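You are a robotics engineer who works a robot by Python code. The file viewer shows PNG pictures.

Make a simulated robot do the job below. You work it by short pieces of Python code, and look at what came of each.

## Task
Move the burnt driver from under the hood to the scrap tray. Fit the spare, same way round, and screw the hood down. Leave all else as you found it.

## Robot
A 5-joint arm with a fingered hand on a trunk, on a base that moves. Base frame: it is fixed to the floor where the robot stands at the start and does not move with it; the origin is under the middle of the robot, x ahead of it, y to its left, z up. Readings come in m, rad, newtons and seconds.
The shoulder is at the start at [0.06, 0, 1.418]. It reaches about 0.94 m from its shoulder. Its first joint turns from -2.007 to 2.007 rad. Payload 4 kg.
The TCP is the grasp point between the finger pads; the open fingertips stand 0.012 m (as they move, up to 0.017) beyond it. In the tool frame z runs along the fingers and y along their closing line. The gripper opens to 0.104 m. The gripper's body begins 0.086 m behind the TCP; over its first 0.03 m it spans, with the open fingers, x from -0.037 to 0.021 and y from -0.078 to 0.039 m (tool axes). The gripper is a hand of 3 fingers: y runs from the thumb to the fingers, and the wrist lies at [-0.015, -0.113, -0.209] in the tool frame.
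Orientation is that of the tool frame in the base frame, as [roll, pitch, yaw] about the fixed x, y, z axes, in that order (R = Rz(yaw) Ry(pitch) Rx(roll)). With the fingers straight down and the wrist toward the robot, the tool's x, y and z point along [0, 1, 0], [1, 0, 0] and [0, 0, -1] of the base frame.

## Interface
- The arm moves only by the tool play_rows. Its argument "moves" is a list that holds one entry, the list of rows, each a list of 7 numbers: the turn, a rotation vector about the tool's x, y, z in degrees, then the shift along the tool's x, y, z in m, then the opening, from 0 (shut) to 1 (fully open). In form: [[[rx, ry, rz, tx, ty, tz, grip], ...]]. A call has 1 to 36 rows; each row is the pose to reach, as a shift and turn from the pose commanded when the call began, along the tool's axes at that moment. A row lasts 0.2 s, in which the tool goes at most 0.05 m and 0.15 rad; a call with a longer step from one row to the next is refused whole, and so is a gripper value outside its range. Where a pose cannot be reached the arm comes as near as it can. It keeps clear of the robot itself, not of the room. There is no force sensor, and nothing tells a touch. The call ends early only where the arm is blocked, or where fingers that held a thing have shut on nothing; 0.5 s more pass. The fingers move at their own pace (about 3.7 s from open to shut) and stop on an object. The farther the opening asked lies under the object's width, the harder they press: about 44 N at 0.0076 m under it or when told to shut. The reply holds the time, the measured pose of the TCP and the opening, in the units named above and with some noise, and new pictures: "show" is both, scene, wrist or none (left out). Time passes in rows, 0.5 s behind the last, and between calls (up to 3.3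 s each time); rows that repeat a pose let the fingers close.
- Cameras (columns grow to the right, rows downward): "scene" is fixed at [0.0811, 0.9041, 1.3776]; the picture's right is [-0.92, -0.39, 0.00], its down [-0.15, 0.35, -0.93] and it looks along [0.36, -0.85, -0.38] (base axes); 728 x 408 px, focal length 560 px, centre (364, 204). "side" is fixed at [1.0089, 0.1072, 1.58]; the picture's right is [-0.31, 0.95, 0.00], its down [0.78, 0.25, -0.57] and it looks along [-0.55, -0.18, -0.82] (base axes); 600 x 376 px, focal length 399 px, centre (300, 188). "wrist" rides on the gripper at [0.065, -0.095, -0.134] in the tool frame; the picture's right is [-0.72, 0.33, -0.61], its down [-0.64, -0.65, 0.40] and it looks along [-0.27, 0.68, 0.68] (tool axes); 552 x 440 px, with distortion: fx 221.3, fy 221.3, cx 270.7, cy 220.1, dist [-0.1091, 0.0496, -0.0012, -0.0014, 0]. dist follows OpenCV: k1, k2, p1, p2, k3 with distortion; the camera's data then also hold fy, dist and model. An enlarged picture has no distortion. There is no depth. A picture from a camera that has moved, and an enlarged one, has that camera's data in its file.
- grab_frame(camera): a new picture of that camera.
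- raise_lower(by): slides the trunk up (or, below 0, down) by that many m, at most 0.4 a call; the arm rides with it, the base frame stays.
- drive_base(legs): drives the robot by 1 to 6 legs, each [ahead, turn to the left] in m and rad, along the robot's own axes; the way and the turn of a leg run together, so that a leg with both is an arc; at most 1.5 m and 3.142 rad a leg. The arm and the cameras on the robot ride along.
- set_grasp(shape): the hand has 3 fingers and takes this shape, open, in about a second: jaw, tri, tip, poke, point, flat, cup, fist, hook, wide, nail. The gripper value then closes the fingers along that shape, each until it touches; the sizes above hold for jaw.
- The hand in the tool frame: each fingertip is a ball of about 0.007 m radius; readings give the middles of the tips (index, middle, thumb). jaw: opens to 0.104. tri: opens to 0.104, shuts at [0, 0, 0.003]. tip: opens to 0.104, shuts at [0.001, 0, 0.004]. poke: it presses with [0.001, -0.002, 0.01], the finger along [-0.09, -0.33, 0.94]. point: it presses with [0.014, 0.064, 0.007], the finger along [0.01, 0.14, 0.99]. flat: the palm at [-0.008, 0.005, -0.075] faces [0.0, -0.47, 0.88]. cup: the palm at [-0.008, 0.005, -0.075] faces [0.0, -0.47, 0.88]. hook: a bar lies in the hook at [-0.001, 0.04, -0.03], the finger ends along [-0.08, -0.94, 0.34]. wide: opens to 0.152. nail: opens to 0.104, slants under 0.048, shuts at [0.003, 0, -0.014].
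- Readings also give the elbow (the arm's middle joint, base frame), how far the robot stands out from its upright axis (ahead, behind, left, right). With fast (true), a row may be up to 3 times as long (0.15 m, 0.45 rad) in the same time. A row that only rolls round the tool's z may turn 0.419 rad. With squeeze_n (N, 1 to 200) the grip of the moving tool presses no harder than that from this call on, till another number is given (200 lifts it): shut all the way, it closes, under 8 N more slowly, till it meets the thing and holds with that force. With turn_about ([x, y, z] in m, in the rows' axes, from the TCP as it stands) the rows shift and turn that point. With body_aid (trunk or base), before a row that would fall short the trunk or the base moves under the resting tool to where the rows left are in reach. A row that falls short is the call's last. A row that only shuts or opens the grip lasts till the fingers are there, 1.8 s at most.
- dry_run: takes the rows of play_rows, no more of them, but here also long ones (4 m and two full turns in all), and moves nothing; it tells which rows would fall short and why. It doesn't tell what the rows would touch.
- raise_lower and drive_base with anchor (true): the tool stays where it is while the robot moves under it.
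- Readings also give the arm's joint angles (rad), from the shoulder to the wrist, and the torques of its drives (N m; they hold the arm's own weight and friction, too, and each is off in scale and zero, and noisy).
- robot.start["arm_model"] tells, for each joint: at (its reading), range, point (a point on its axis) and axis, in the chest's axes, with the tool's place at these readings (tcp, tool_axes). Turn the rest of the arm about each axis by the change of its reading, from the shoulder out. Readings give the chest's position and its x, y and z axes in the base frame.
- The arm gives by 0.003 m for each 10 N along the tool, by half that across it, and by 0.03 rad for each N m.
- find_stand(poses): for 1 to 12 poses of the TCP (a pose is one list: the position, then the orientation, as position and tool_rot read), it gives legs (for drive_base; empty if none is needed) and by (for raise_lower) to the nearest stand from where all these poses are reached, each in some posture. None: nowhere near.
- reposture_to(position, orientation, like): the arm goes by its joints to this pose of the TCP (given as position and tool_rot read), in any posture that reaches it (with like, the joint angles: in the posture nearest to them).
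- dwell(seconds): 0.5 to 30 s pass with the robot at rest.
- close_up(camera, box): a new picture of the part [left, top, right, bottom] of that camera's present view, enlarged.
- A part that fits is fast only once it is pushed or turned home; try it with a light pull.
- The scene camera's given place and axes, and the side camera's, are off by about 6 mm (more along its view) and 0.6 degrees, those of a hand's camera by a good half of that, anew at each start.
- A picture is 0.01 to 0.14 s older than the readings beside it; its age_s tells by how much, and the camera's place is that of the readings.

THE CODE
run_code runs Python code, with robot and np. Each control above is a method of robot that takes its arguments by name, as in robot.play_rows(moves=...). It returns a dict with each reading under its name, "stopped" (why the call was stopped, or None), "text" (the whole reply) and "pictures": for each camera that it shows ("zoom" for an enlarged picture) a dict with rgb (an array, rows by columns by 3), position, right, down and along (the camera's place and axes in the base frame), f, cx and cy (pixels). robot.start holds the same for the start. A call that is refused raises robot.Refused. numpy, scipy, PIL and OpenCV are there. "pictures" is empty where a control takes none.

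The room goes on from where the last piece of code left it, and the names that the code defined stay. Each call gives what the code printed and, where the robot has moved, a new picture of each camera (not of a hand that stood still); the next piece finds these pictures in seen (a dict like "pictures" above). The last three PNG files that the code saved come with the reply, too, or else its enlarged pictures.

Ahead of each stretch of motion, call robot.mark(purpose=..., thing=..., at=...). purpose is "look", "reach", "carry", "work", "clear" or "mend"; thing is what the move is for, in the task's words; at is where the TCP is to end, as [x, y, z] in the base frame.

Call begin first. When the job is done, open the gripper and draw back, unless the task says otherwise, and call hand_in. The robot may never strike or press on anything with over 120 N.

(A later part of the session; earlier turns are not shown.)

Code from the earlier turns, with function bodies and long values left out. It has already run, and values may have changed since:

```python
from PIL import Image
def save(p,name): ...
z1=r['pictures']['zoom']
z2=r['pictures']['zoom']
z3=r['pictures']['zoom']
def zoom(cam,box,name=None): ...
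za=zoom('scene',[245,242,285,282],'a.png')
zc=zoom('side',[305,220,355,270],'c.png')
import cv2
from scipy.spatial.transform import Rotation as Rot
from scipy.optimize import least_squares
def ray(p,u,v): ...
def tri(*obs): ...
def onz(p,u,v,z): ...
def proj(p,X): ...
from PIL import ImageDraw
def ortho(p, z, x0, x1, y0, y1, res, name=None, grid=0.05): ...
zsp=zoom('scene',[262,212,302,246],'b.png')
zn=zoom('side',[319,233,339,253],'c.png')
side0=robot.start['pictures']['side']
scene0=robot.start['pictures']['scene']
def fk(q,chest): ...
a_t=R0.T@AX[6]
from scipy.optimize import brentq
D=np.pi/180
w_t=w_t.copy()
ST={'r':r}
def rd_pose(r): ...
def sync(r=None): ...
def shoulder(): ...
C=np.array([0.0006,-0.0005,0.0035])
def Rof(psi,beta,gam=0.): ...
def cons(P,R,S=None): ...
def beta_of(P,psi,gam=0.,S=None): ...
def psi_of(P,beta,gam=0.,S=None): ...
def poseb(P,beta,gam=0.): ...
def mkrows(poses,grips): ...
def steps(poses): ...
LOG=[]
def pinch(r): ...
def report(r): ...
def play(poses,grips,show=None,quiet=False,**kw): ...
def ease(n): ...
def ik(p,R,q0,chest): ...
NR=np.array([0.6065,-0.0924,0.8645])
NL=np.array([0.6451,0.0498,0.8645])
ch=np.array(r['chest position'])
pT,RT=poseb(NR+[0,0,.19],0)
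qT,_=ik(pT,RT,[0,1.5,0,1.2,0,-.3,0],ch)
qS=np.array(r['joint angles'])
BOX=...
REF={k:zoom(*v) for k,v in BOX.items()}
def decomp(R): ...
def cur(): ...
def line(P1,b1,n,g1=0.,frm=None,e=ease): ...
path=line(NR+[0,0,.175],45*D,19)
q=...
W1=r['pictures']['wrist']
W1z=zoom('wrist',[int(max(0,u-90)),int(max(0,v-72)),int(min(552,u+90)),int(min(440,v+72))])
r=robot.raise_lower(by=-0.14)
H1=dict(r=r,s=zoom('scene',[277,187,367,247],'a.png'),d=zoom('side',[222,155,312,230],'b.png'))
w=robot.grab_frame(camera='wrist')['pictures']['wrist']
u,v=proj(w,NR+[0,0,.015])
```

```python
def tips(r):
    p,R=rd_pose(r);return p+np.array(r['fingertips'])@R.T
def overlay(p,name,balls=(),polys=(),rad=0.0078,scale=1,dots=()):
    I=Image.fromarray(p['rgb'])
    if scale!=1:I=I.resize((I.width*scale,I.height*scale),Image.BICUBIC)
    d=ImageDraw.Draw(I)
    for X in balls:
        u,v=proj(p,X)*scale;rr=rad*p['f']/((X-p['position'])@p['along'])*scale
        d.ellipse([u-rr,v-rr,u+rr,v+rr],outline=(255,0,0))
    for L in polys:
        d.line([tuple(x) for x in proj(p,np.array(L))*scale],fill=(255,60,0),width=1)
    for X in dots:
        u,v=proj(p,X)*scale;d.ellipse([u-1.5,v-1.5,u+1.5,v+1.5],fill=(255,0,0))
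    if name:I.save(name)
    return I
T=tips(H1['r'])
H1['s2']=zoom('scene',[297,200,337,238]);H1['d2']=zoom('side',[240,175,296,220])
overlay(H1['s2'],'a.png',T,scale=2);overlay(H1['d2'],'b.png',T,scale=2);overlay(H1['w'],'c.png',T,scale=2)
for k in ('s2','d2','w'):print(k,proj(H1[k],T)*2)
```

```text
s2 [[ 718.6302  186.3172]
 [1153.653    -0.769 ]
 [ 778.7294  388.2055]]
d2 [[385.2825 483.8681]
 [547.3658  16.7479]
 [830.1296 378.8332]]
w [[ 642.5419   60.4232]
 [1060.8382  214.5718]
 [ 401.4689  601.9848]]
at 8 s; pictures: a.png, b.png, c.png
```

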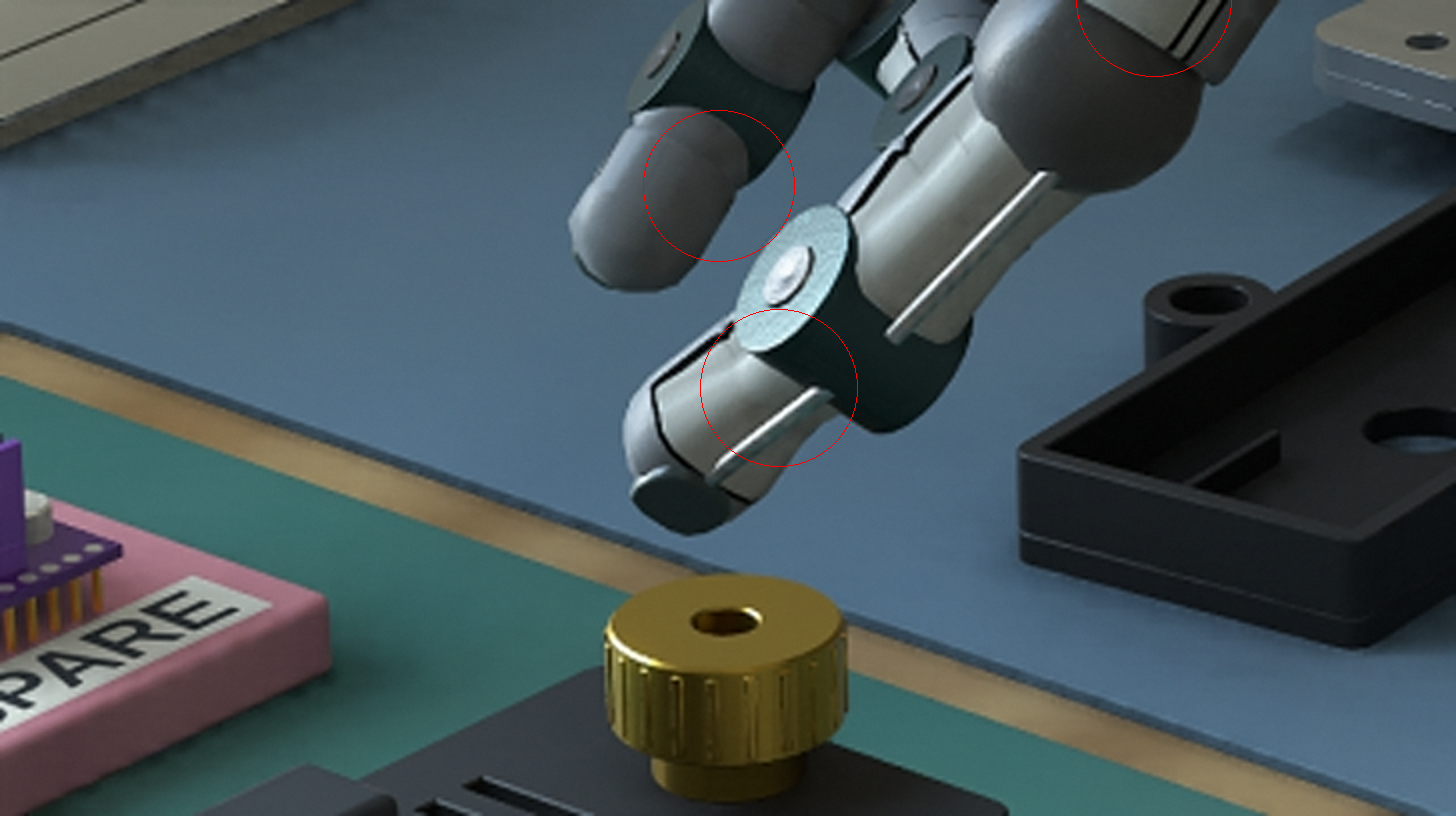

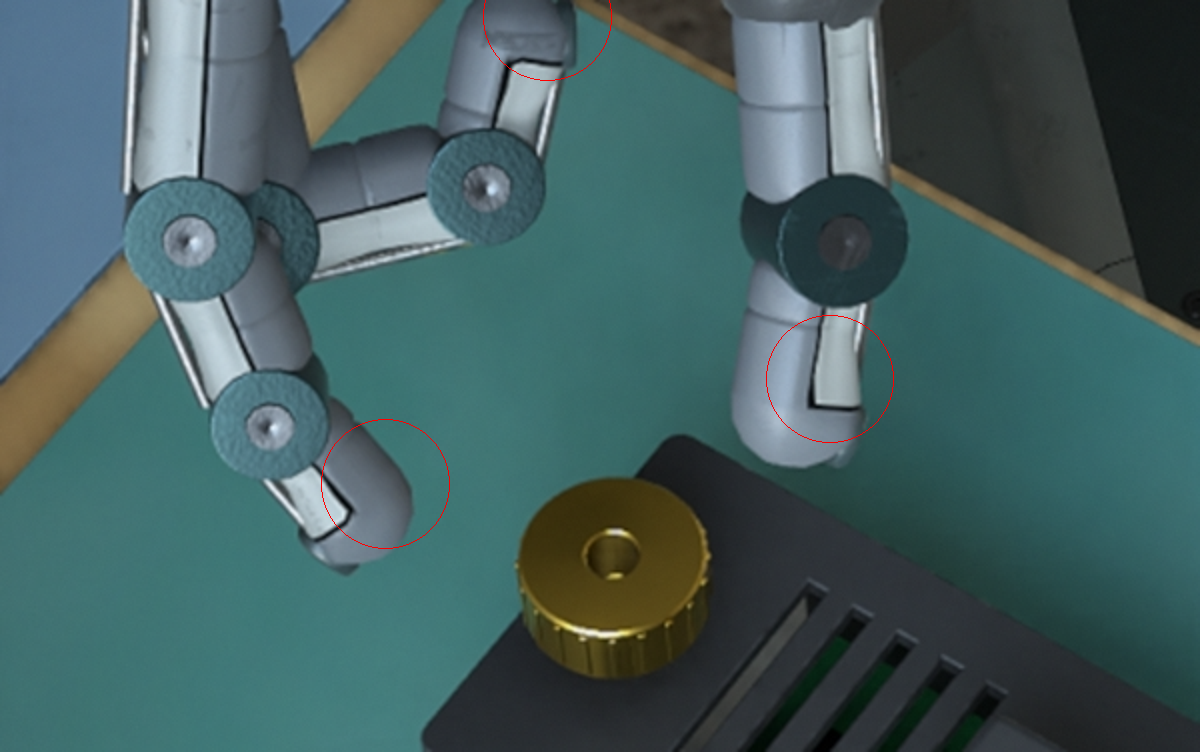

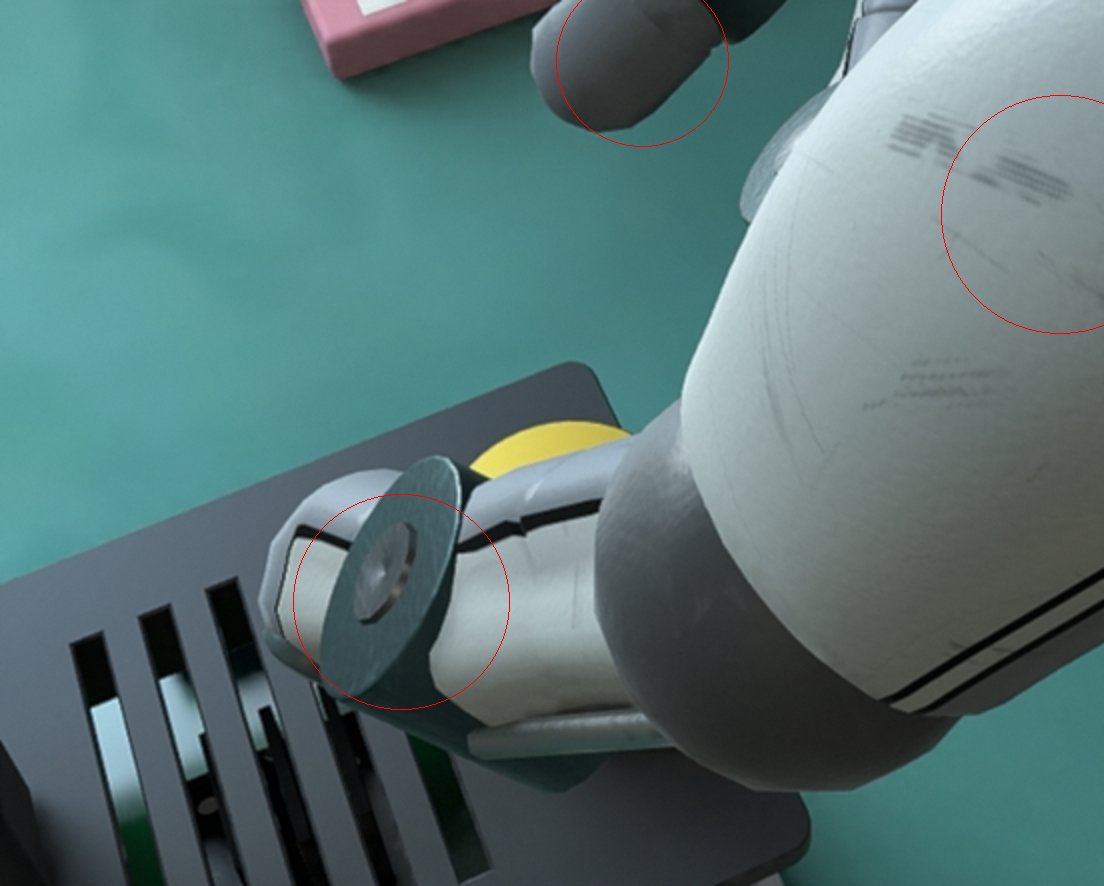

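```python
H1['wL']=zoom('wrist',[60,325,160,405]);H1['wR']=zoom('wrist',[225,305,325,385])
overlay(H1['wL'],'a.png',scale=2);overlay(H1['wR'],'b.png',scale=2);overlay(W1z,'c.png',scale=2)
```

```text
at 8 s; pictures: a.png, b.png, c.png
```

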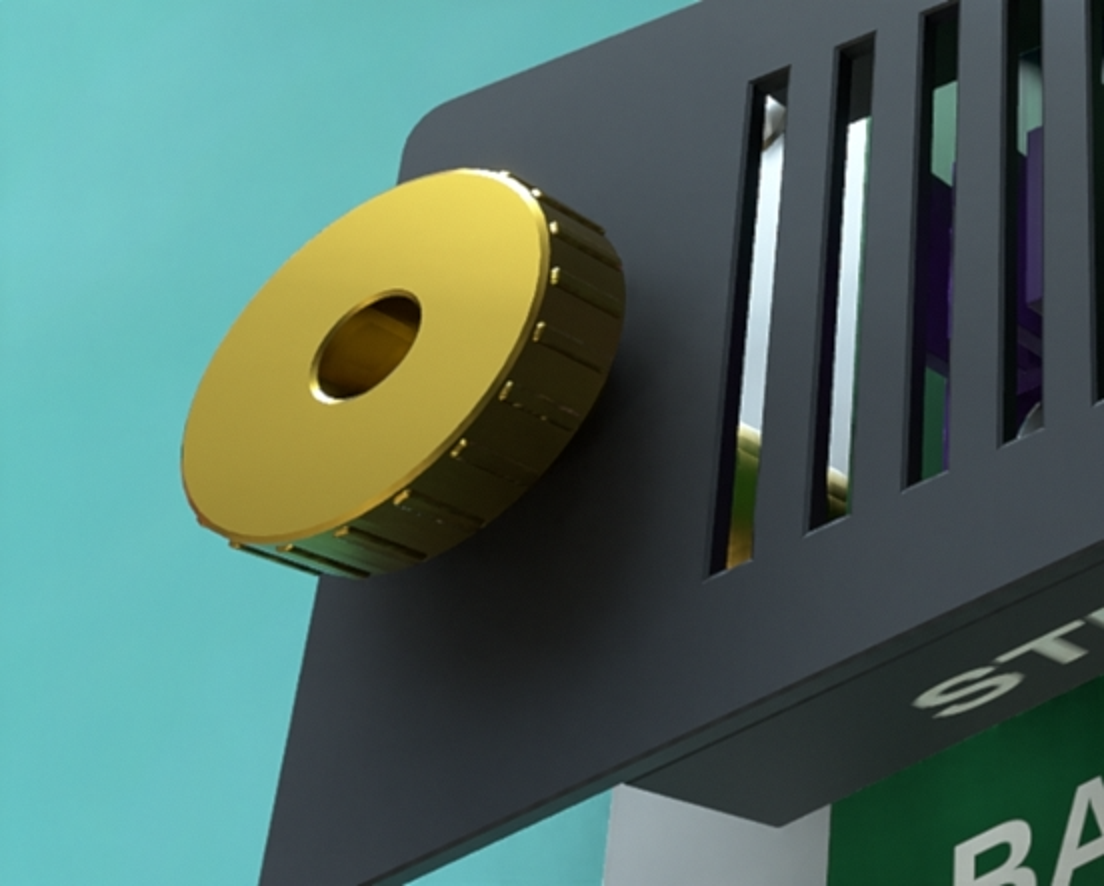

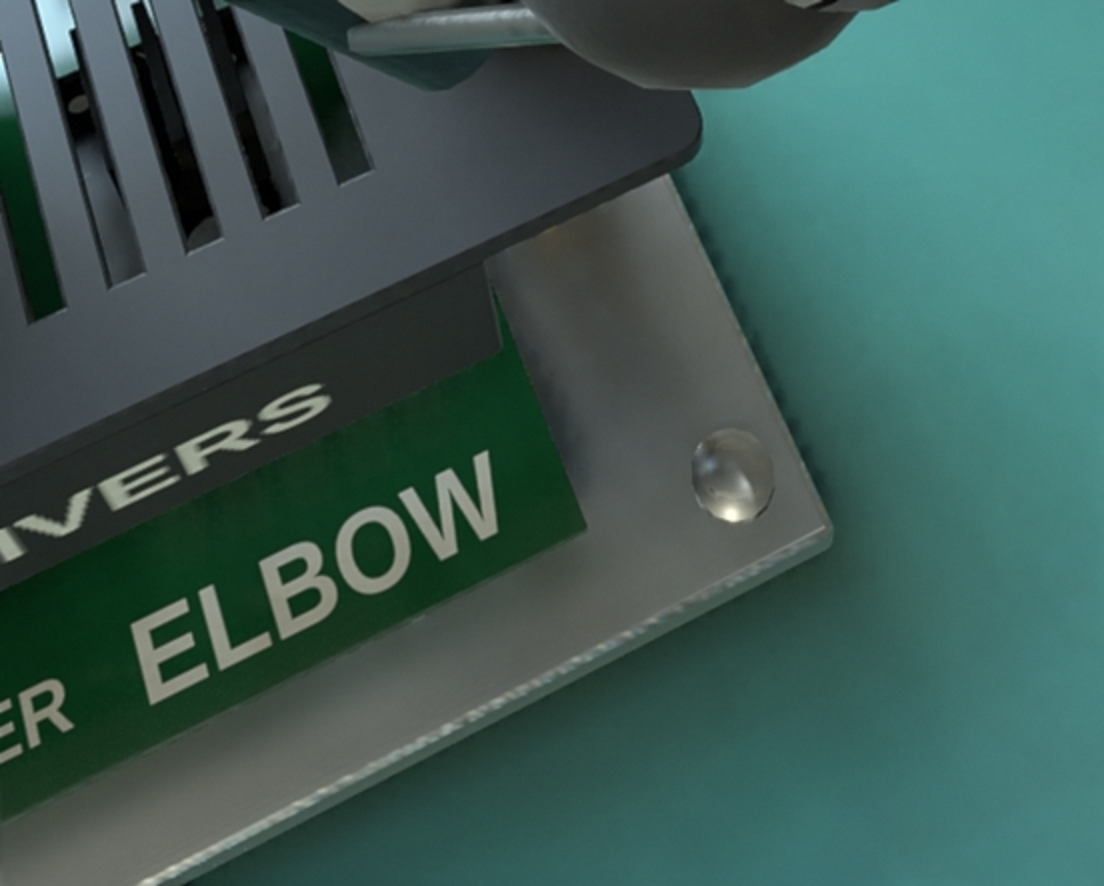

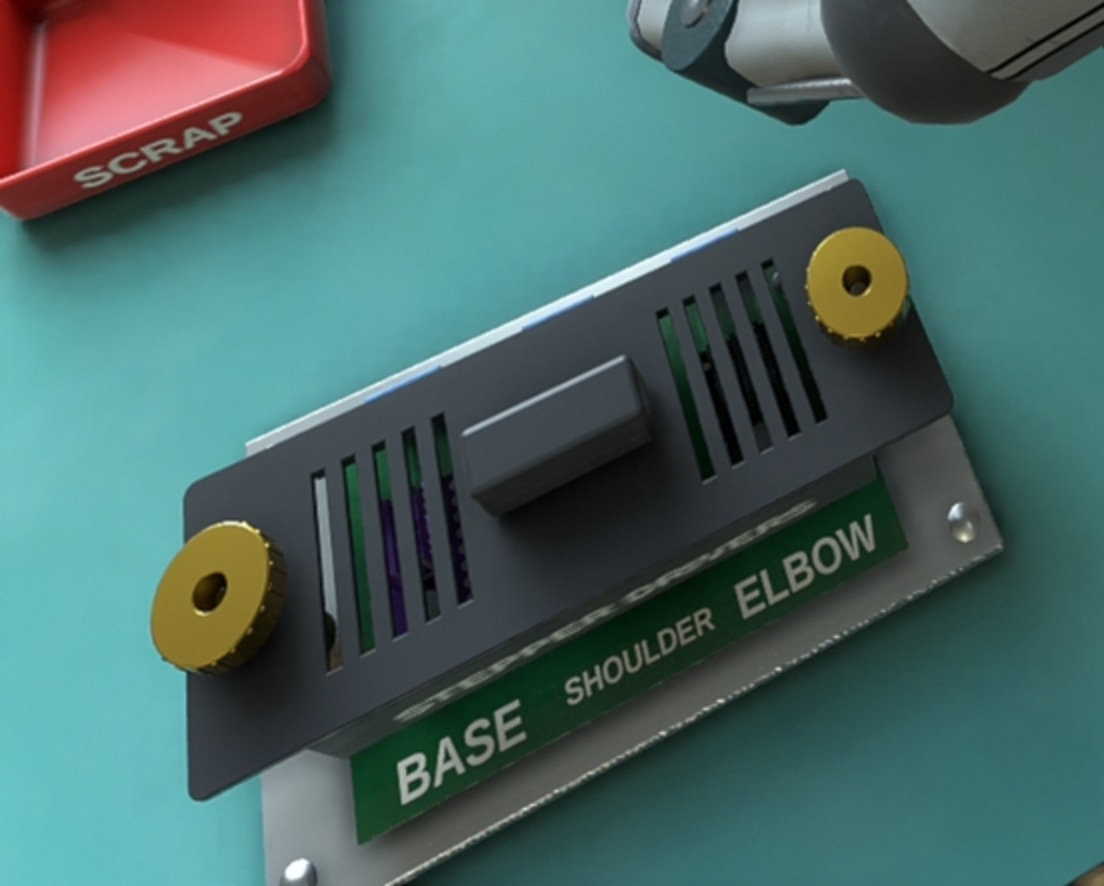

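```python
def camname(p):
    if np.linalg.norm(p['position']-scene0['position'])<0.03:return 0
    if np.linalg.norm(p['position']-side0['position'])<0.03:return 1
    return 2
CAL=np.zeros((3,6))
def cal(p,c=None):
    if p.get('cal'):return p
    c=(CAL if c is None else c)[camname(p)]
    M=np.stack([p['right'],p['down'],p['along']],1);M2=M@Rot.from_rotvec(c[3:]).as_matrix()
    q=dict(p);q.update(position=p['position']+M@c[:3],right=M2[:,0],down=M2[:,1],along=M2[:,2],cal=True);return q
e1=zoom('side',[230,0,330,62]);e2=zoom('scene',[490,140,610,225])
Ts=rd_pose(robot.start)[0]+np.array([[0.0012,0.0583,0.0029],[-0.0087,-0.0028,-0.0426],[-0.0001,-0.0588,0.0017]])@rd_pose(robot.start)[1].T
KN=[(H1['s2'],319,112,T[0],.4),(H1['s2'],350.5,217.5,T[2],.6),(H1['d2'],177,252.5,T[0],.4),(H1['d2'],397.5,201.5,T[2],.4),(H1['w'],304,26.5,T[0],.4),(H1['w'],183.5,288,T[2],.4),
    (e1,72,226,Ts[0],.8),(e1,322,327,Ts[2],.8),(e2,262,366,Ts[2],.8)]
OB={'nutL':[(zn,291,182),(za,383,114),(H1['wL'],182.7,173.2),(W1z,105,296.5)],
'nutR':[(H1['d2'],306,277),(H1['s2'],363,310.5),(W1z,428,140)],
'sNR':[(H1['wR'],366.5,238),(W1z,480.5,261.5),(z2,540,216)],
'sNL':[(W1z,149.5,438),(zc,371,169),(z2,299,351)],
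'sFL':[(z1,372,329),(za,233,333)],
'pNR':[(H1['wR'],293.5,263),(W1z,453.5,273),(z2,520,217)],
'pNL':[(W1z,179.5,422),(z2,325,326)],
'padNL':[(z3,411,165),(zsp,338,291)],'padFL':[(z3,299,308),(zsp,116,211)],'padNR':[(z3,276,78),(zsp,562,191)]}
SG={'nutL':.2,'nutR':.2,'padNL':.8,'padFL':.8,'padNR':.8}
SAMEZ=[('nutL','nutR'),('sNR','sNL'),('sNL','sFL'),('pNR','pNL')]
def bundle():
    global CAL,LM
    keys=list(OB)
    def res(v):
        c=v[:18].reshape(3,6);X=dict(zip(keys,v[18:].reshape(-1,3)));o=[]
        for p,u,w,P,s in KN:
            q=cal(p,c);o+=list((proj(q,P)-[u,w])/q['f']*((P-q['position'])@q['along'])*1e3/s)
        for k in keys:
            for p,u,w in OB[k]:
                q=cal(p,c);o+=list((proj(q,X[k])-[u,w])/q['f']*((X[k]-q['position'])@q['along'])*1e3/SG.get(k,.45))
        for a,b in SAMEZ:o.append((X[a][2]-X[b][2])/1e-4)
        o+=list((c/np.array([[.005,.005,.009,.008,.008,.008]]*2+[[.003,.003,.004,.005,.005,.005]])).ravel())
        return np.array(o)
    s=least_squares(res,np.r_[np.zeros(18),np.concatenate([tri(*OB[k])[0] for k in keys])],x_scale=1e-3)
    CAL=s.x[:18].reshape(3,6);LM=dict(zip(keys,s.x[18:].reshape(-1,3)))
    sd=np.sqrt(np.diag(np.linalg.inv(s.jac.T@s.jac)))[18:].reshape(-1,3)
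    print(CAL);print(np.round(s.fun,1))
    for k,e in zip(keys,sd):print(k,LM[k],np.round(e*1e3,2))
bundle()
d=LM['nutL']-LM['nutR'];print(np.linalg.norm(d),np.arctan2(-d[0],d[1])/D)
```

```text
[[ 0.0004 -0.006   0.0017 -0.0012  0.006  -0.0044]
 [ 0.003   0.0015 -0.0056  0.0053  0.0019  0.0015]
 [ 0.0022 -0.0027 -0.0081 -0.0117  0.0059 -0.0033]]
[ 0.5  0.5 -0.3 -0.7 -0.3  0.6  0.  -0.3 -0.8  0.7  0.4 -0.6  0.1 -0.5  0.3 -0.4  0.2 -0.6  0.2 -1.   0.   0.3  0.3 -0.  -0.8 -0.7  0.3  0.7 -0.2  0.1  0.8
  0.1 -1.  -0.   0.7 -0.4  0.5  0.8 -0.3  1.1 -1.3  0.8 -0.1 -0.7  0.4  0.5  0.5 -0.7 -0.2  0.   0.3 -0.  -0.1  0.1  0.5  0.3 -0.6 -0.2 -0.1 -0.3 -0.3  0.2
 -0.3 -0.6 -0.6  0.3  0.1  0.3  0.2 -0.2 -0.3  0.1  0.1  0.   0.1 -1.2  0.2 -0.2  0.8 -0.5  0.6  0.3 -0.6  0.7  0.2  0.2  0.7 -0.9 -2.  -2.3  1.2 -0.7]
nutL [0.6397 0.051  0.868 ] [0.36 0.42 0.35]
nutR [ 0.6005 -0.0916  0.868 ] [0.25 0.29 0.34]
sNR [ 0.558  -0.0868  0.8081] [0.35 0.42 0.5 ]
sNL [0.6015 0.0681 0.8081] [0.47 0.5  0.49]
sFL [0.6815 0.0465 0.8081] [0.52 0.58 0.5 ]
pNR [ 0.5621 -0.0726  0.8139] [0.36 0.41 0.54]
pNL [0.5967 0.0539 0.8139] [0.49 0.51 0.53]
padNL [ 0.7185 -0.1282  0.8119] [0.74 0.93 1.05]
padFL [ 0.7797 -0.1443  0.811 ] [0.79 0.99 1.13]
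padNR [ 0.7019 -0.1897  0.8108] [0.74 1.01 1.08]
0.14781926513153046 -15.375900095239885
at 8 s; pictures: 041_zoom.png, 042_zoom.png
```

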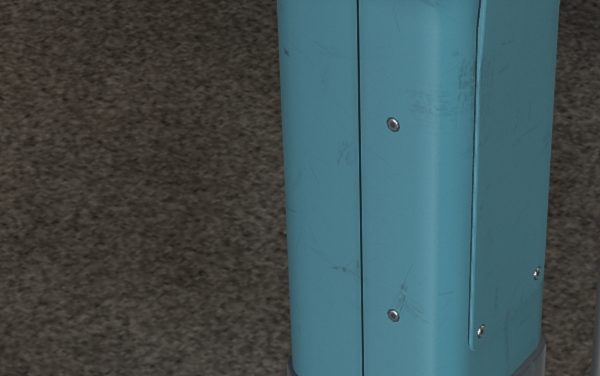

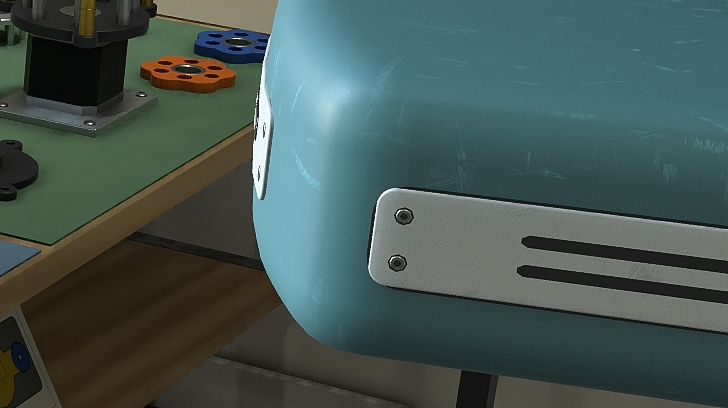

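```python
NR=LM['nutR'].copy();NL=LM['nutL'].copy()
ZG=0.8625
G=np.array([NR[0],NR[1],ZG])
robot.mark(purpose='reach',thing='right thumb nut of the hood',at=list(map(float,poseb(G,45*D)[0])))
P0,b0,g0=cur()
path=[]
for u in ease(6):
    P=P0+(G-P0)*u;P[:2]=(P0+(G-P0)*min(1,u*1.8))[:2];path.append(poseb(P,45*D))
r=play(path,[.04,.04,.038,.036,.034,.032])
def circ(c,rad,n=48):
    a=np.linspace(0,2*np.pi,n+1);return np.array(c)+rad*np.stack([np.cos(a),np.sin(a),0*a],1)
def look(P,half=(20,26,40),names=('a.png','b.png','c.png'),balls=False,polys=(),scale=1,cams=('scene','side','wrist')):
    out={}
    for cam,h,nm in zip(('scene','side','wrist'),half,names):
        if cam not in cams:continue
        f={'scene':scene0,'side':side0}.get(cam) or robot.grab_frame(camera='wrist')['pictures']['wrist']
        u,v=proj(cal(f),np.array(P));H_,W_=f['rgb'].shape[:2]
        z=cal(zoom(cam,[int(max(0,u-h)),int(max(0,v-h*.8)),int(min(W_,u+h)),int(min(H_,v+h*.8))]));out[cam]=z
        overlay(z,nm,tips(ST['r'])[[0,2]] if balls else (),polys,scale=scale)
    return out
V=look(G,balls=True,polys=[circ(NR,.012),circ(NR-[0,0,.011],.012)])
```

```text
t 9.3 stop None pinch [ 0.6006 -0.092   0.8612] open 0.0323 perr mm [ 1.1 -0.9 -0.7] rerr deg [-0.3  -0.1  -0.02] tq [0.15, -12.31, 1.1, -0.17, -0.18, -0.62, 0.11]
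at 9 s; pictures: scene, wrist, side, a.png, b.png, c.png
```

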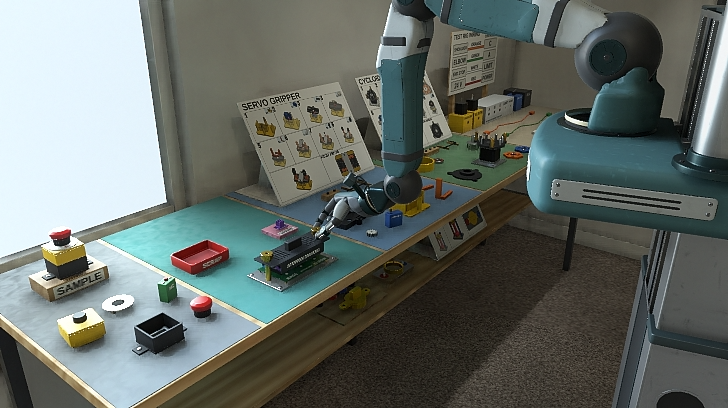

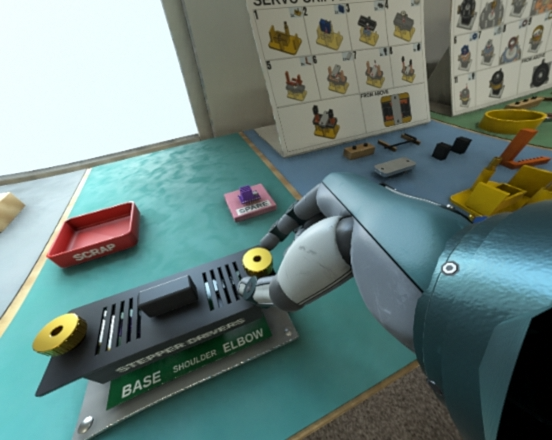

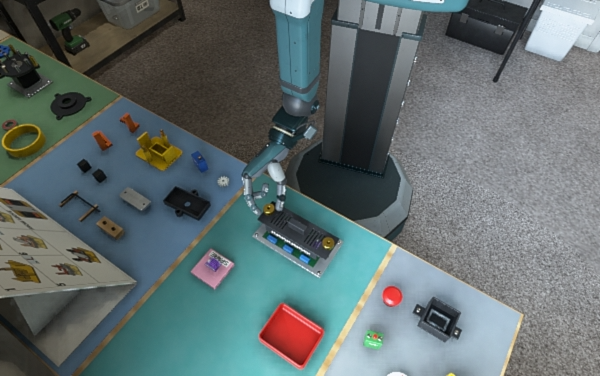

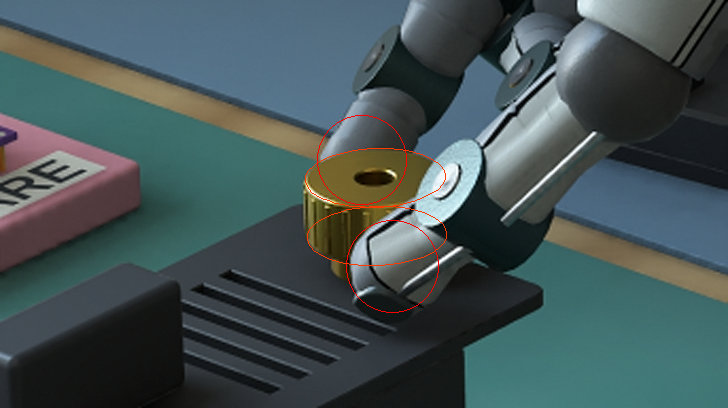

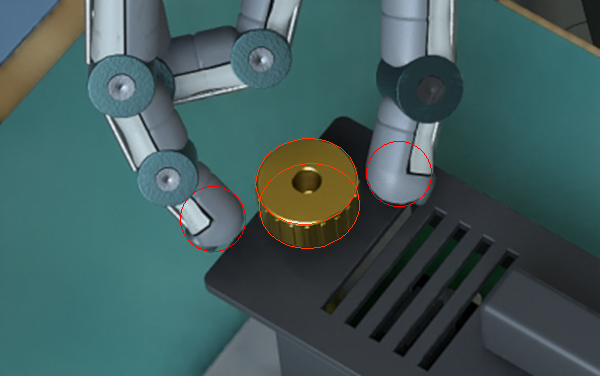

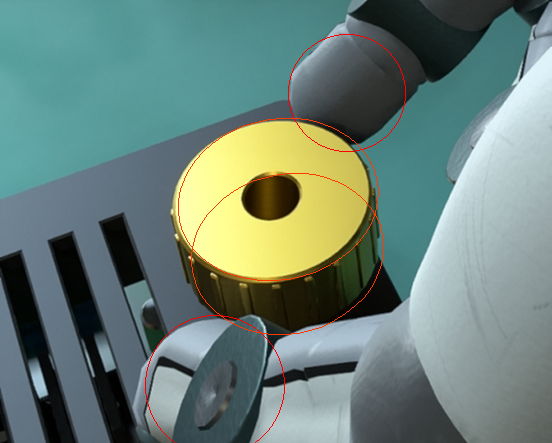

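```python
print(r['text'])
V0=V
robot.mark(purpose='work',thing='right thumb nut: unscrew',at=list(map(float,poseb(G,-45*D)[0])))
G1=G+[0,0,.001]
r=play([poseb(G1,45*D)]*3,0.0,squeeze_n=22);print(r['fingertips'])
Va=look(G,names=(None,None,None))
path=line(G1,0,9);print(steps(path))
```

```text
time: 9.3
position: [0.5994, -0.0945, 0.8639]
tool_rot: [3.134, -0.784, 0.582]
opening: 0.0323
shape: tip
fingertips: [[-0.0004, 0.0214, 0.0041], [-0.0086, -0.004, -0.0467], [0.0, -0.0242, 0.003]]
joint angles: [0.243, 1.23, 0.0, 1.955, 0.0, -1.018, 1.025]
joint torques: [0.15, -12.31, 1.1, -0.17, -0.18, -0.62, 0.11]
elbow: [0.3826, -0.0801, 1.3582]
joints allow a turn about the tool's z of: [0.0, 0.0]
trunk travel left (down, up): [-0.791, 0.199]
robot x, y, heading: [0.0034, 0.001, 0.004]
stands out: [0.624, 0.286, 0.326, 0.326]
chest position: [-0.0013, -0.0005, 1.2784]
chest axes: [[1.0, 0.0, -0.0001], [0.0, 1.0, 0.0], [0.0001, 0.0, 1.0]]
t 11.2 stop None pinch [ 0.6016 -0.091   0.8618] open 0.0172 perr mm [ 1.2  0.2 -1.7] rerr deg [-0.3  -0.1  -0.02] tq [0.74, -12.73, 1.38, -1.22, -0.2, -0.92, 0.21]
[[0.0009, 0.0152, 0.0042], [-0.0074, -0.0028, -0.0565], [0.0005, -0.017, 0.0032]]
(np.float64(0.0004828550182856885), 0.16394132278923887)
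at 11 s; pictures: scene, wrist, side, 050_zoom.png, 051_zoom.png, 053_zoom.png
```

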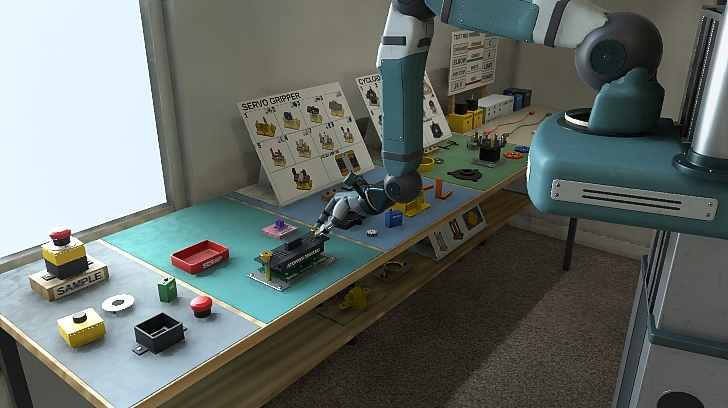

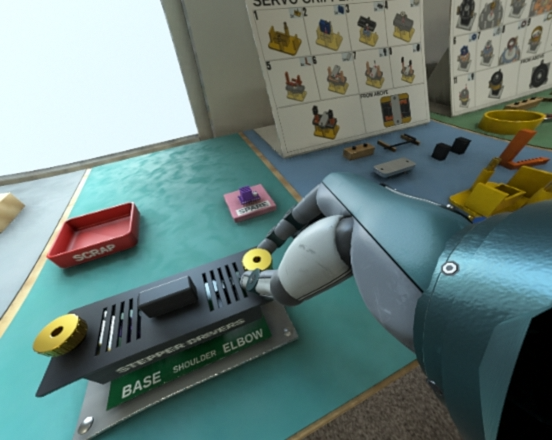

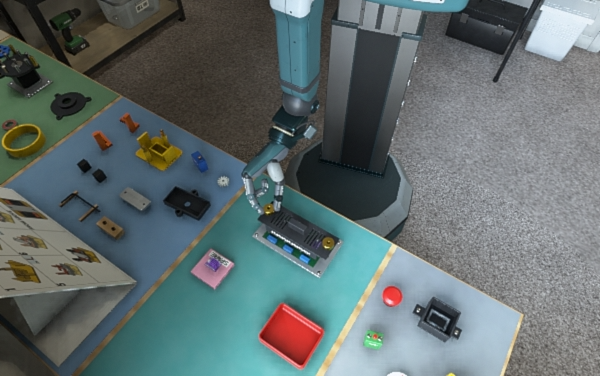

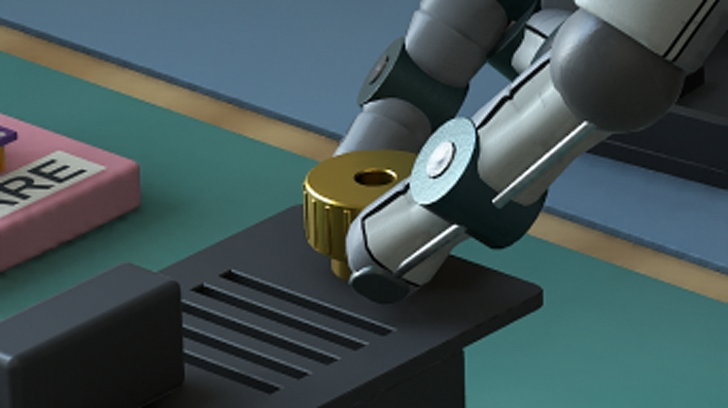

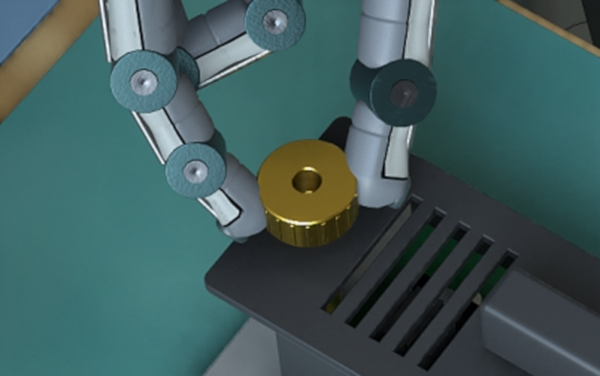

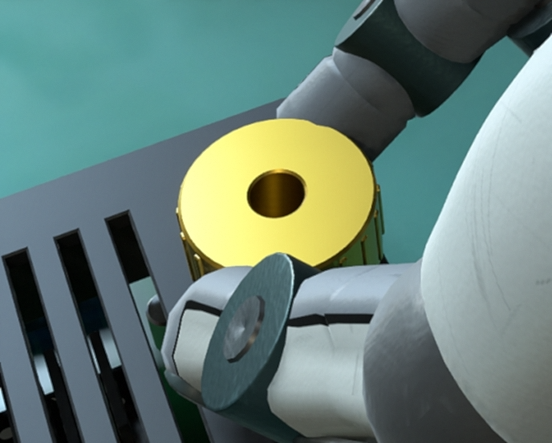

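```python
def stroke(P0,P1,b0,b1,step=0.14):
    us=np.linspace(0,1,61);P0=np.array(P0);P1=np.array(P1)
    Rs=[poseb(P0+(P1-P0)*u,b0+(b1-b0)*u)[1] for u in us]
    s=np.r_[0,np.cumsum([Rot.from_matrix(a.T@b).magnitude() for a,b in zip(Rs,Rs[1:])])]
    n=int(np.ceil(s[-1]/step+0.8));n=max(n,2)
    w=np.ones(n);w[0]=w[-1]=.6;ss=np.cumsum(w)/w.sum()*s[-1]
    return [poseb(P0+(P1-P0)*u,b0+(b1-b0)*u) for u in np.interp(ss,s,us)]
path=stroke(G1,G1,45*D,-45*D);print(len(path),steps(path))
r=play(path,0.0);print(r['fingertips'],r['joint angles'])
V=look(G,polys=[circ(NR,.012)])
```

```text
18 (np.float64(0.0004608503047352743), 0.13284169181206887)
t 15.3 stop None pinch [ 0.601  -0.0922  0.8623] open 0.0166 perr mm [ 0.2 -0.6 -1.1] rerr deg [-0.3  -0.14  0.07] tq [-0.25, -11.74, 1.06, -1.13, -0.18, -0.63, 0.24]
[[0.0009, 0.0152, 0.0042], [-0.008, -0.0031, -0.0584], [0.0002, -0.0158, 0.0033]] [0.124, 1.168, 0.0, 1.958, 0.0, -0.958, -1.033]
at 15 s; pictures: scene, wrist, side, a.png, b.png, c.png
```

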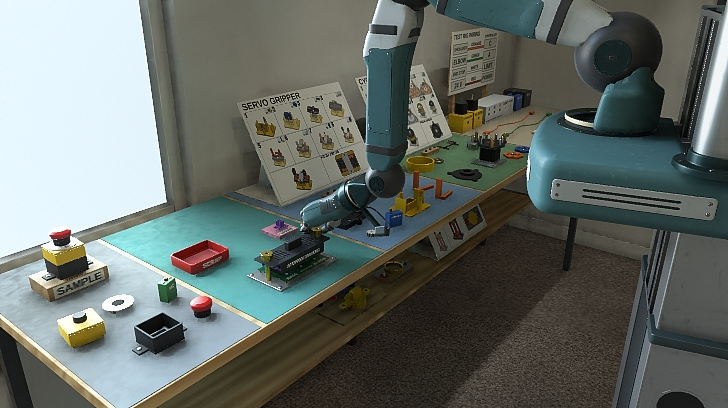

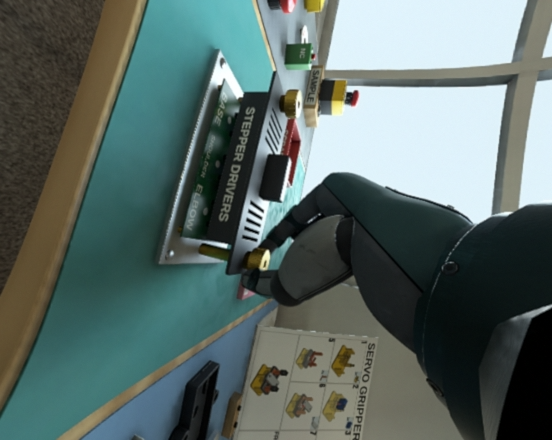

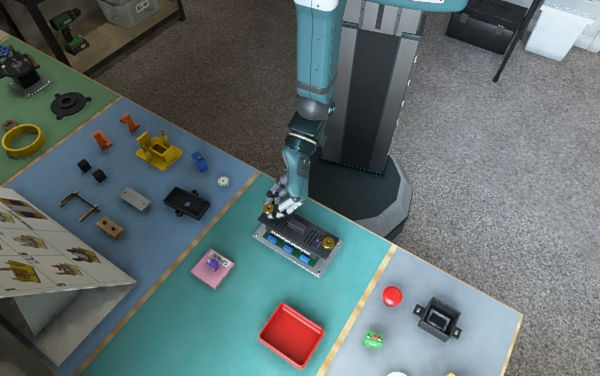

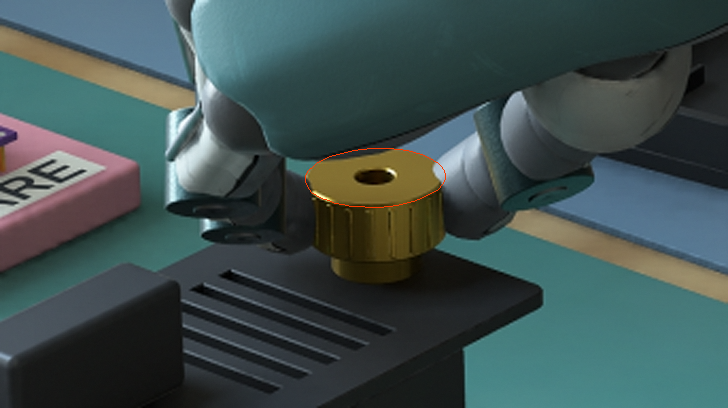

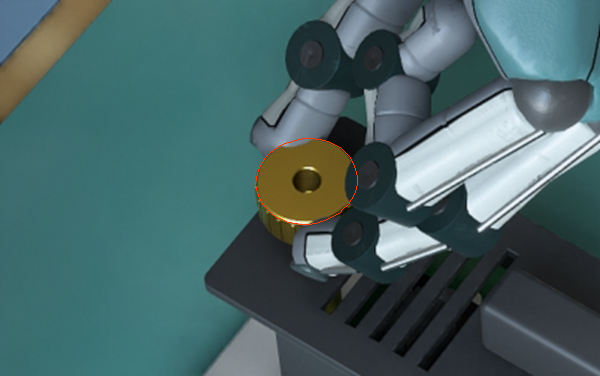

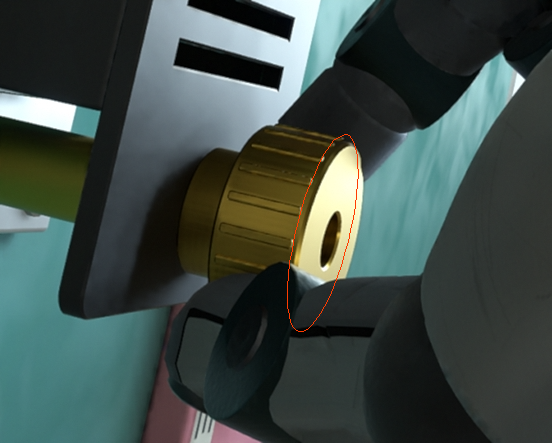

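```python
def patch(p,c,half=(0.006,0.004),res=0.00005):
    # resample picture on a vertical plane through c that faces the camera
    p=cal(p);d=c-p['position'];h=np.array([d[1],-d[0],0]);h/=np.linalg.norm(h)
    a=np.arange(-half[0],half[0],res);b=np.arange(half[1],-half[1],-res)
    A,B=np.meshgrid(a,b);X=c+A.reshape(-1,1)*h+B.reshape(-1,1)*np.array([0,0,1.])
    uv=proj(p,X).reshape(*A.shape,2).astype(np.float32)
    return cv2.remap(p['rgb'],uv[...,0]-.5,uv[...,1]-.5,cv2.INTER_CUBIC)
def rise(which,p=None):
    c={'R':NR,'L':NL}[which]
    p=p or zoom(*BOX['s'+which])
    t=patch(REF['s'+which],c,(0.0055,0.0028));im=patch(p,c+[0,0,.005],(0.009,0.012))
    m=cv2.matchTemplate(im,t,cv2.TM_CCOEFF_NORMED);_,mx,_,(x,y)=cv2.minMaxLoc(m)
    return round(17-2.8-y*.05,2),round(x*.05-3.5,2),round(mx,2)
print(rise('R',V0['scene']),rise('R',Va['scene']),rise('R',V['scene']),rise('R'),rise('L'))
Image.fromarray(np.hstack([patch(p,NR-[0,0,.007],(.016,.016)) for p in (REF['sR'],V['scene'])])).save('a.png')
```

```text
(-0.0, -0.15, 0.98) (0.05, -0.25, 0.81) (0.3, -0.15, 0.98) (0.25, 0.0, 0.99) (-0.0, 0.0, 1.0)
at 15 s; pictures: a.png
```

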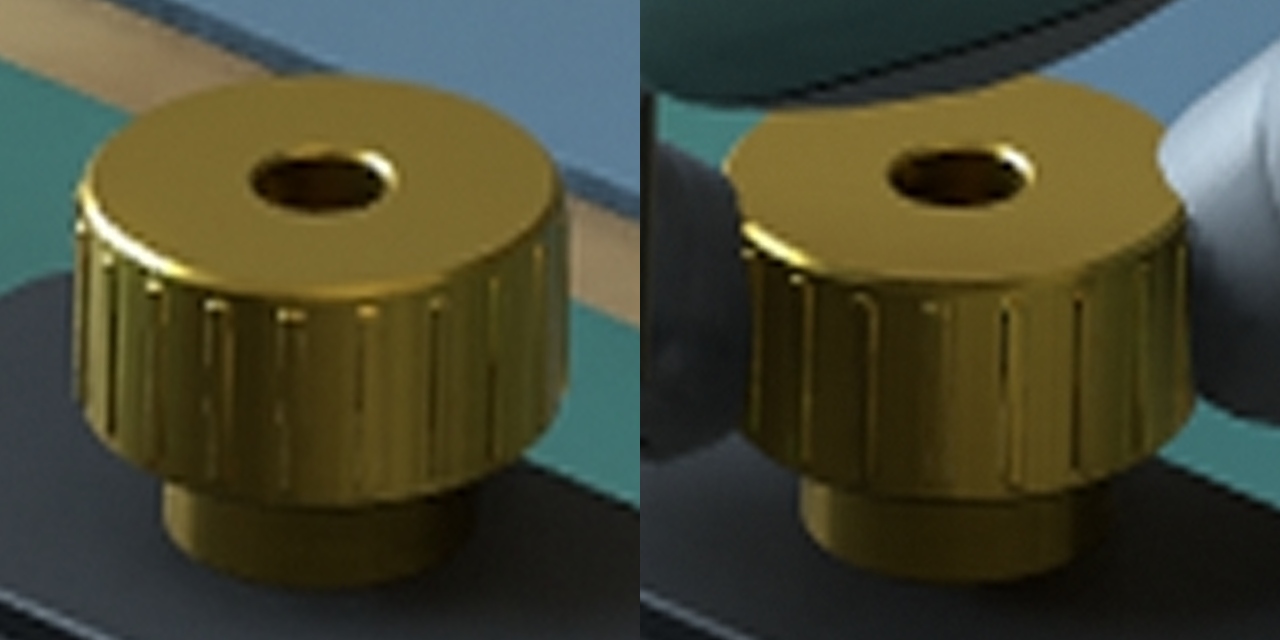

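```python
BIAS=np.array([-0.0005,0.0002,0.001])
HIST={'R':[0.25],'L':[]}
def unscrew_cycle(which,sq=12,lift=0.0012,B=45*D,first=False):
    N={'R':NR,'L':NL}[which];h=(HIST[which][-1] if HIST[which] else 0)*1e-3
    Ga=np.array([N[0],N[1],ZG+h-0.0003])+BIAS;Gb=Ga+[0,0,lift]
    P0,b0,_=cur()
    if not first:
        back=stroke(P0,Ga,b0,B,0.146)
        play([poseb(P0,b0)]+back,[0.032]*(len(back)-1)+[0.03,0.028],quiet=True)
    fw=stroke(Ga,Gb,B,-B,0.146)
    r=play([poseb(Ga,B)]+fw,0.0,squeeze_n=sq)
    m=rise(which);HIST[which].append(m[0]);print(which,len(HIST[which]),m)
    return m[0]-h*1e3,m[2]
for i in range(3):
    dz,c=unscrew_cycle('R')
    if not(0.1<dz<0.45) or c<.8:break
V=look(G,polys=[circ(NR,.012)])
```

```text
t 24.6 stop None pinch [ 0.6018 -0.0918  0.8624] open 0.0169 perr mm [ 1.7 -0.1 -2.5] rerr deg [ 0.08 -0.07 -0.03] tq [-0.24, -11.82, 1.07, -0.55, -0.12, -0.58, 0.25]
R 2 (0.5, 0.0, 0.98)
t 34.1 stop None pinch [ 0.6015 -0.0938  0.8639] open 0.0182 perr mm [ 1.6 -1.7 -1.3] rerr deg [-0.2  -0.18  0.13] tq [-1.12, -13.04, 1.34, -1.11, -0.18, -0.95, 0.17]
R 3 (0.75, 0.0, 0.99)
t 43.5 stop None pinch [ 0.6005 -0.0915  0.8634] open 0.016 perr mm [ 1.7 -0.1 -1.5] rerr deg [-0.25 -0.01  0.19] tq [-1.37, -12.51, 1.04, -1.5, -0.18, -0.73, 0.35]
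R 4 (1.0, 0.0, 0.98)
at 43 s; pictures: scene, wrist, side, a.png, b.png, c.png
```

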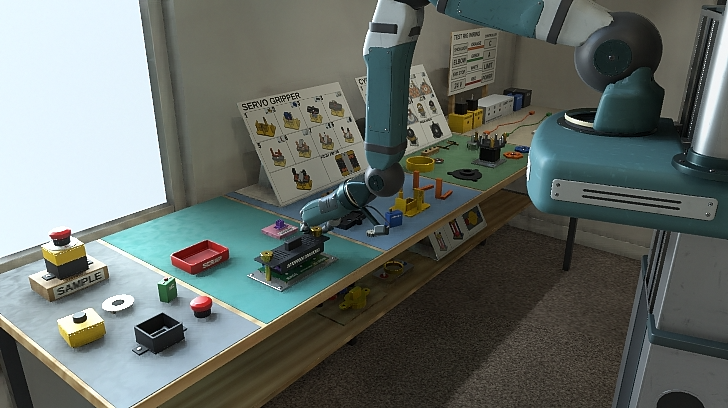

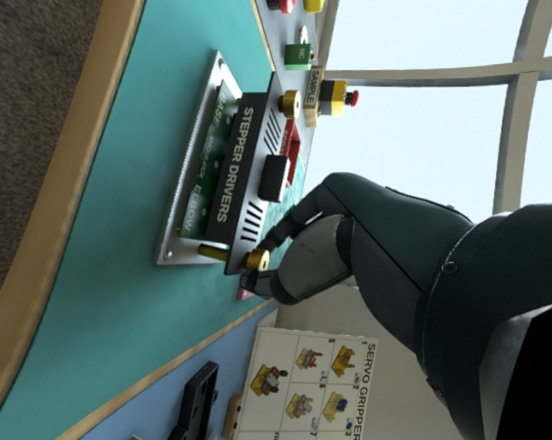

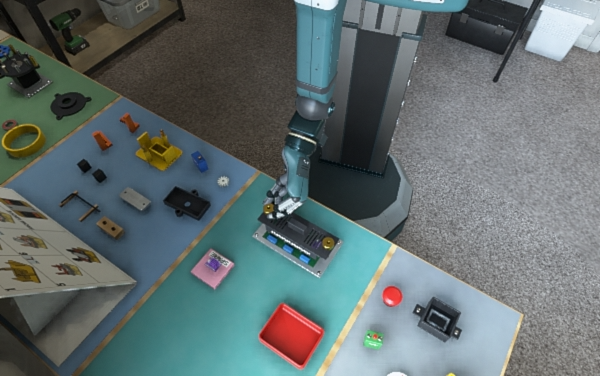

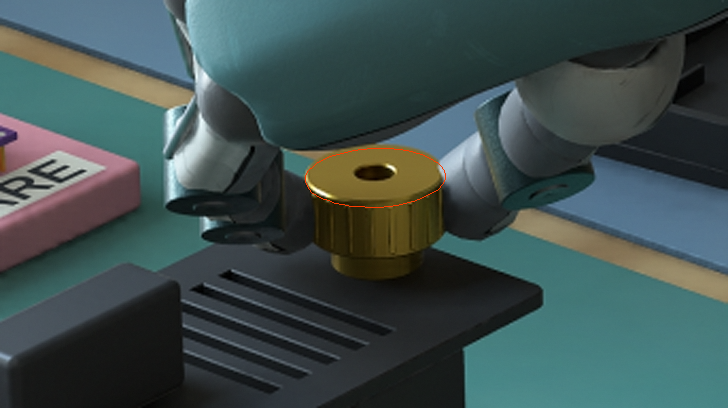

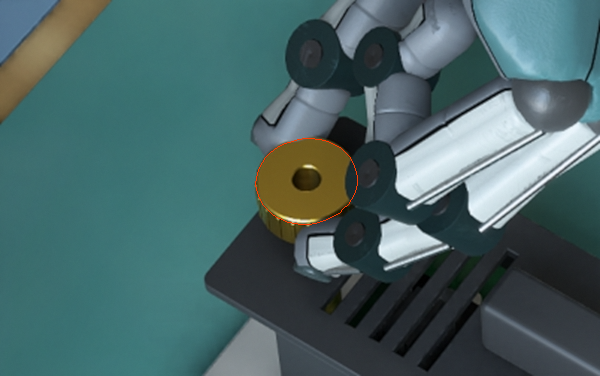

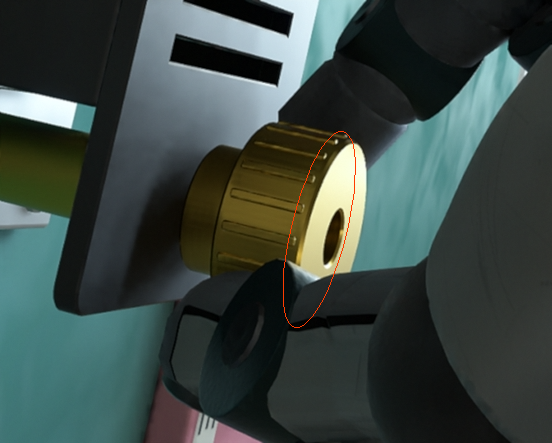

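```python
BIAS=np.array([-0.0011,0.0005,0.0015])
for i in range(8):
    dz,c=unscrew_cycle('R',lift=0.0015)
    if not(0.12<dz<0.4) or c<.85:break
V=look(G,polys=[circ(NR,.012)])
```

```text
t 53.0 stop None pinch [ 0.6007 -0.0922  0.8638] open 0.0172 perr mm [ 1.2 -0.8 -2.8] rerr deg [-0.11 -0.11 -0.13] tq [-0.44, -12.45, 1.08, -0.42, -0.2, -0.77, 0.2]
R 5 (1.25, 0.0, 0.98)
t 62.8 stop None pinch [ 0.6007 -0.0932  0.8642] open 0.0156 perr mm [ 0.9 -1.8 -2. ] rerr deg [-0.11 -0.11  0.03] tq [-1.16, -11.65, 1.02, 1.27, -0.21, -0.37, 0.31]
R 6 (1.5, 0.0, 0.98)
t 72.1 stop None pinch [ 0.6001 -0.0925  0.8644] open 0.0182 perr mm [ 0.1 -1.4 -3. ] rerr deg [-0.3   0.06  0.01] tq [-1.28, -12.67, 1.18, -0.59, -0.16, -0.6, 0.27]
R 7 (1.75, 0.0, 0.98)
t 81.7 stop None pinch [ 0.6    -0.0925  0.8652] open 0.0164 perr mm [ 0.3 -0.9 -1.8] rerr deg [-0.15 -0.14 -0.08] tq [-0.35, -10.82, 1.43, 1.27, -0.18, -0.21, 0.26]
R 8 (2.0, 0.0, 0.98)
t 91.2 stop None pinch [ 0.5991 -0.0913  0.868 ] open 0.0194 perr mm [ 0.  -0.2  0.2] rerr deg [-0.21  0.03  0.05] tq [-0.82, -11.6, 1.53, 0.32, -0.2, -0.4, 0.27]
R 9 (2.2, -0.05, 0.98)
t 100.6 stop None pinch [ 0.5991 -0.0907  0.8658] open 0.0161 perr mm [-0.1 -0.1 -2.3] rerr deg [-0.06 -0.17 -0.11] tq [0.01, -12.01, 1.04, 0.52, -0.18, -0.59, 0.09]
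R 10 (2.45, -0.05, 0.99)
t 109.9 stop None pinch [ 0.6007 -0.0917  0.8666] open 0.0177 perr mm [ 1.6 -1.3 -1. ] rerr deg [-0.25 -0.01  0.04] tq [-1.39, -12.34, 1.18, -0.13, -0.17, -0.56, 0.36]
R 11 (2.65, -0.05, 0.98)
t 119.1 stop None pinch [ 0.6009 -0.0916  0.867 ] open 0.0162 perr mm [ 1.3  0.  -1.4] rerr deg [-0.09 -0.03 -0.06] tq [-0.73, -11.99, 1.24, -0.21, -0.2, -0.66, 0.16]
R 12 (2.9, 0.0, 0.98)
at 119 s; pictures: scene, wrist, side, a.png, b.png, c.png
```

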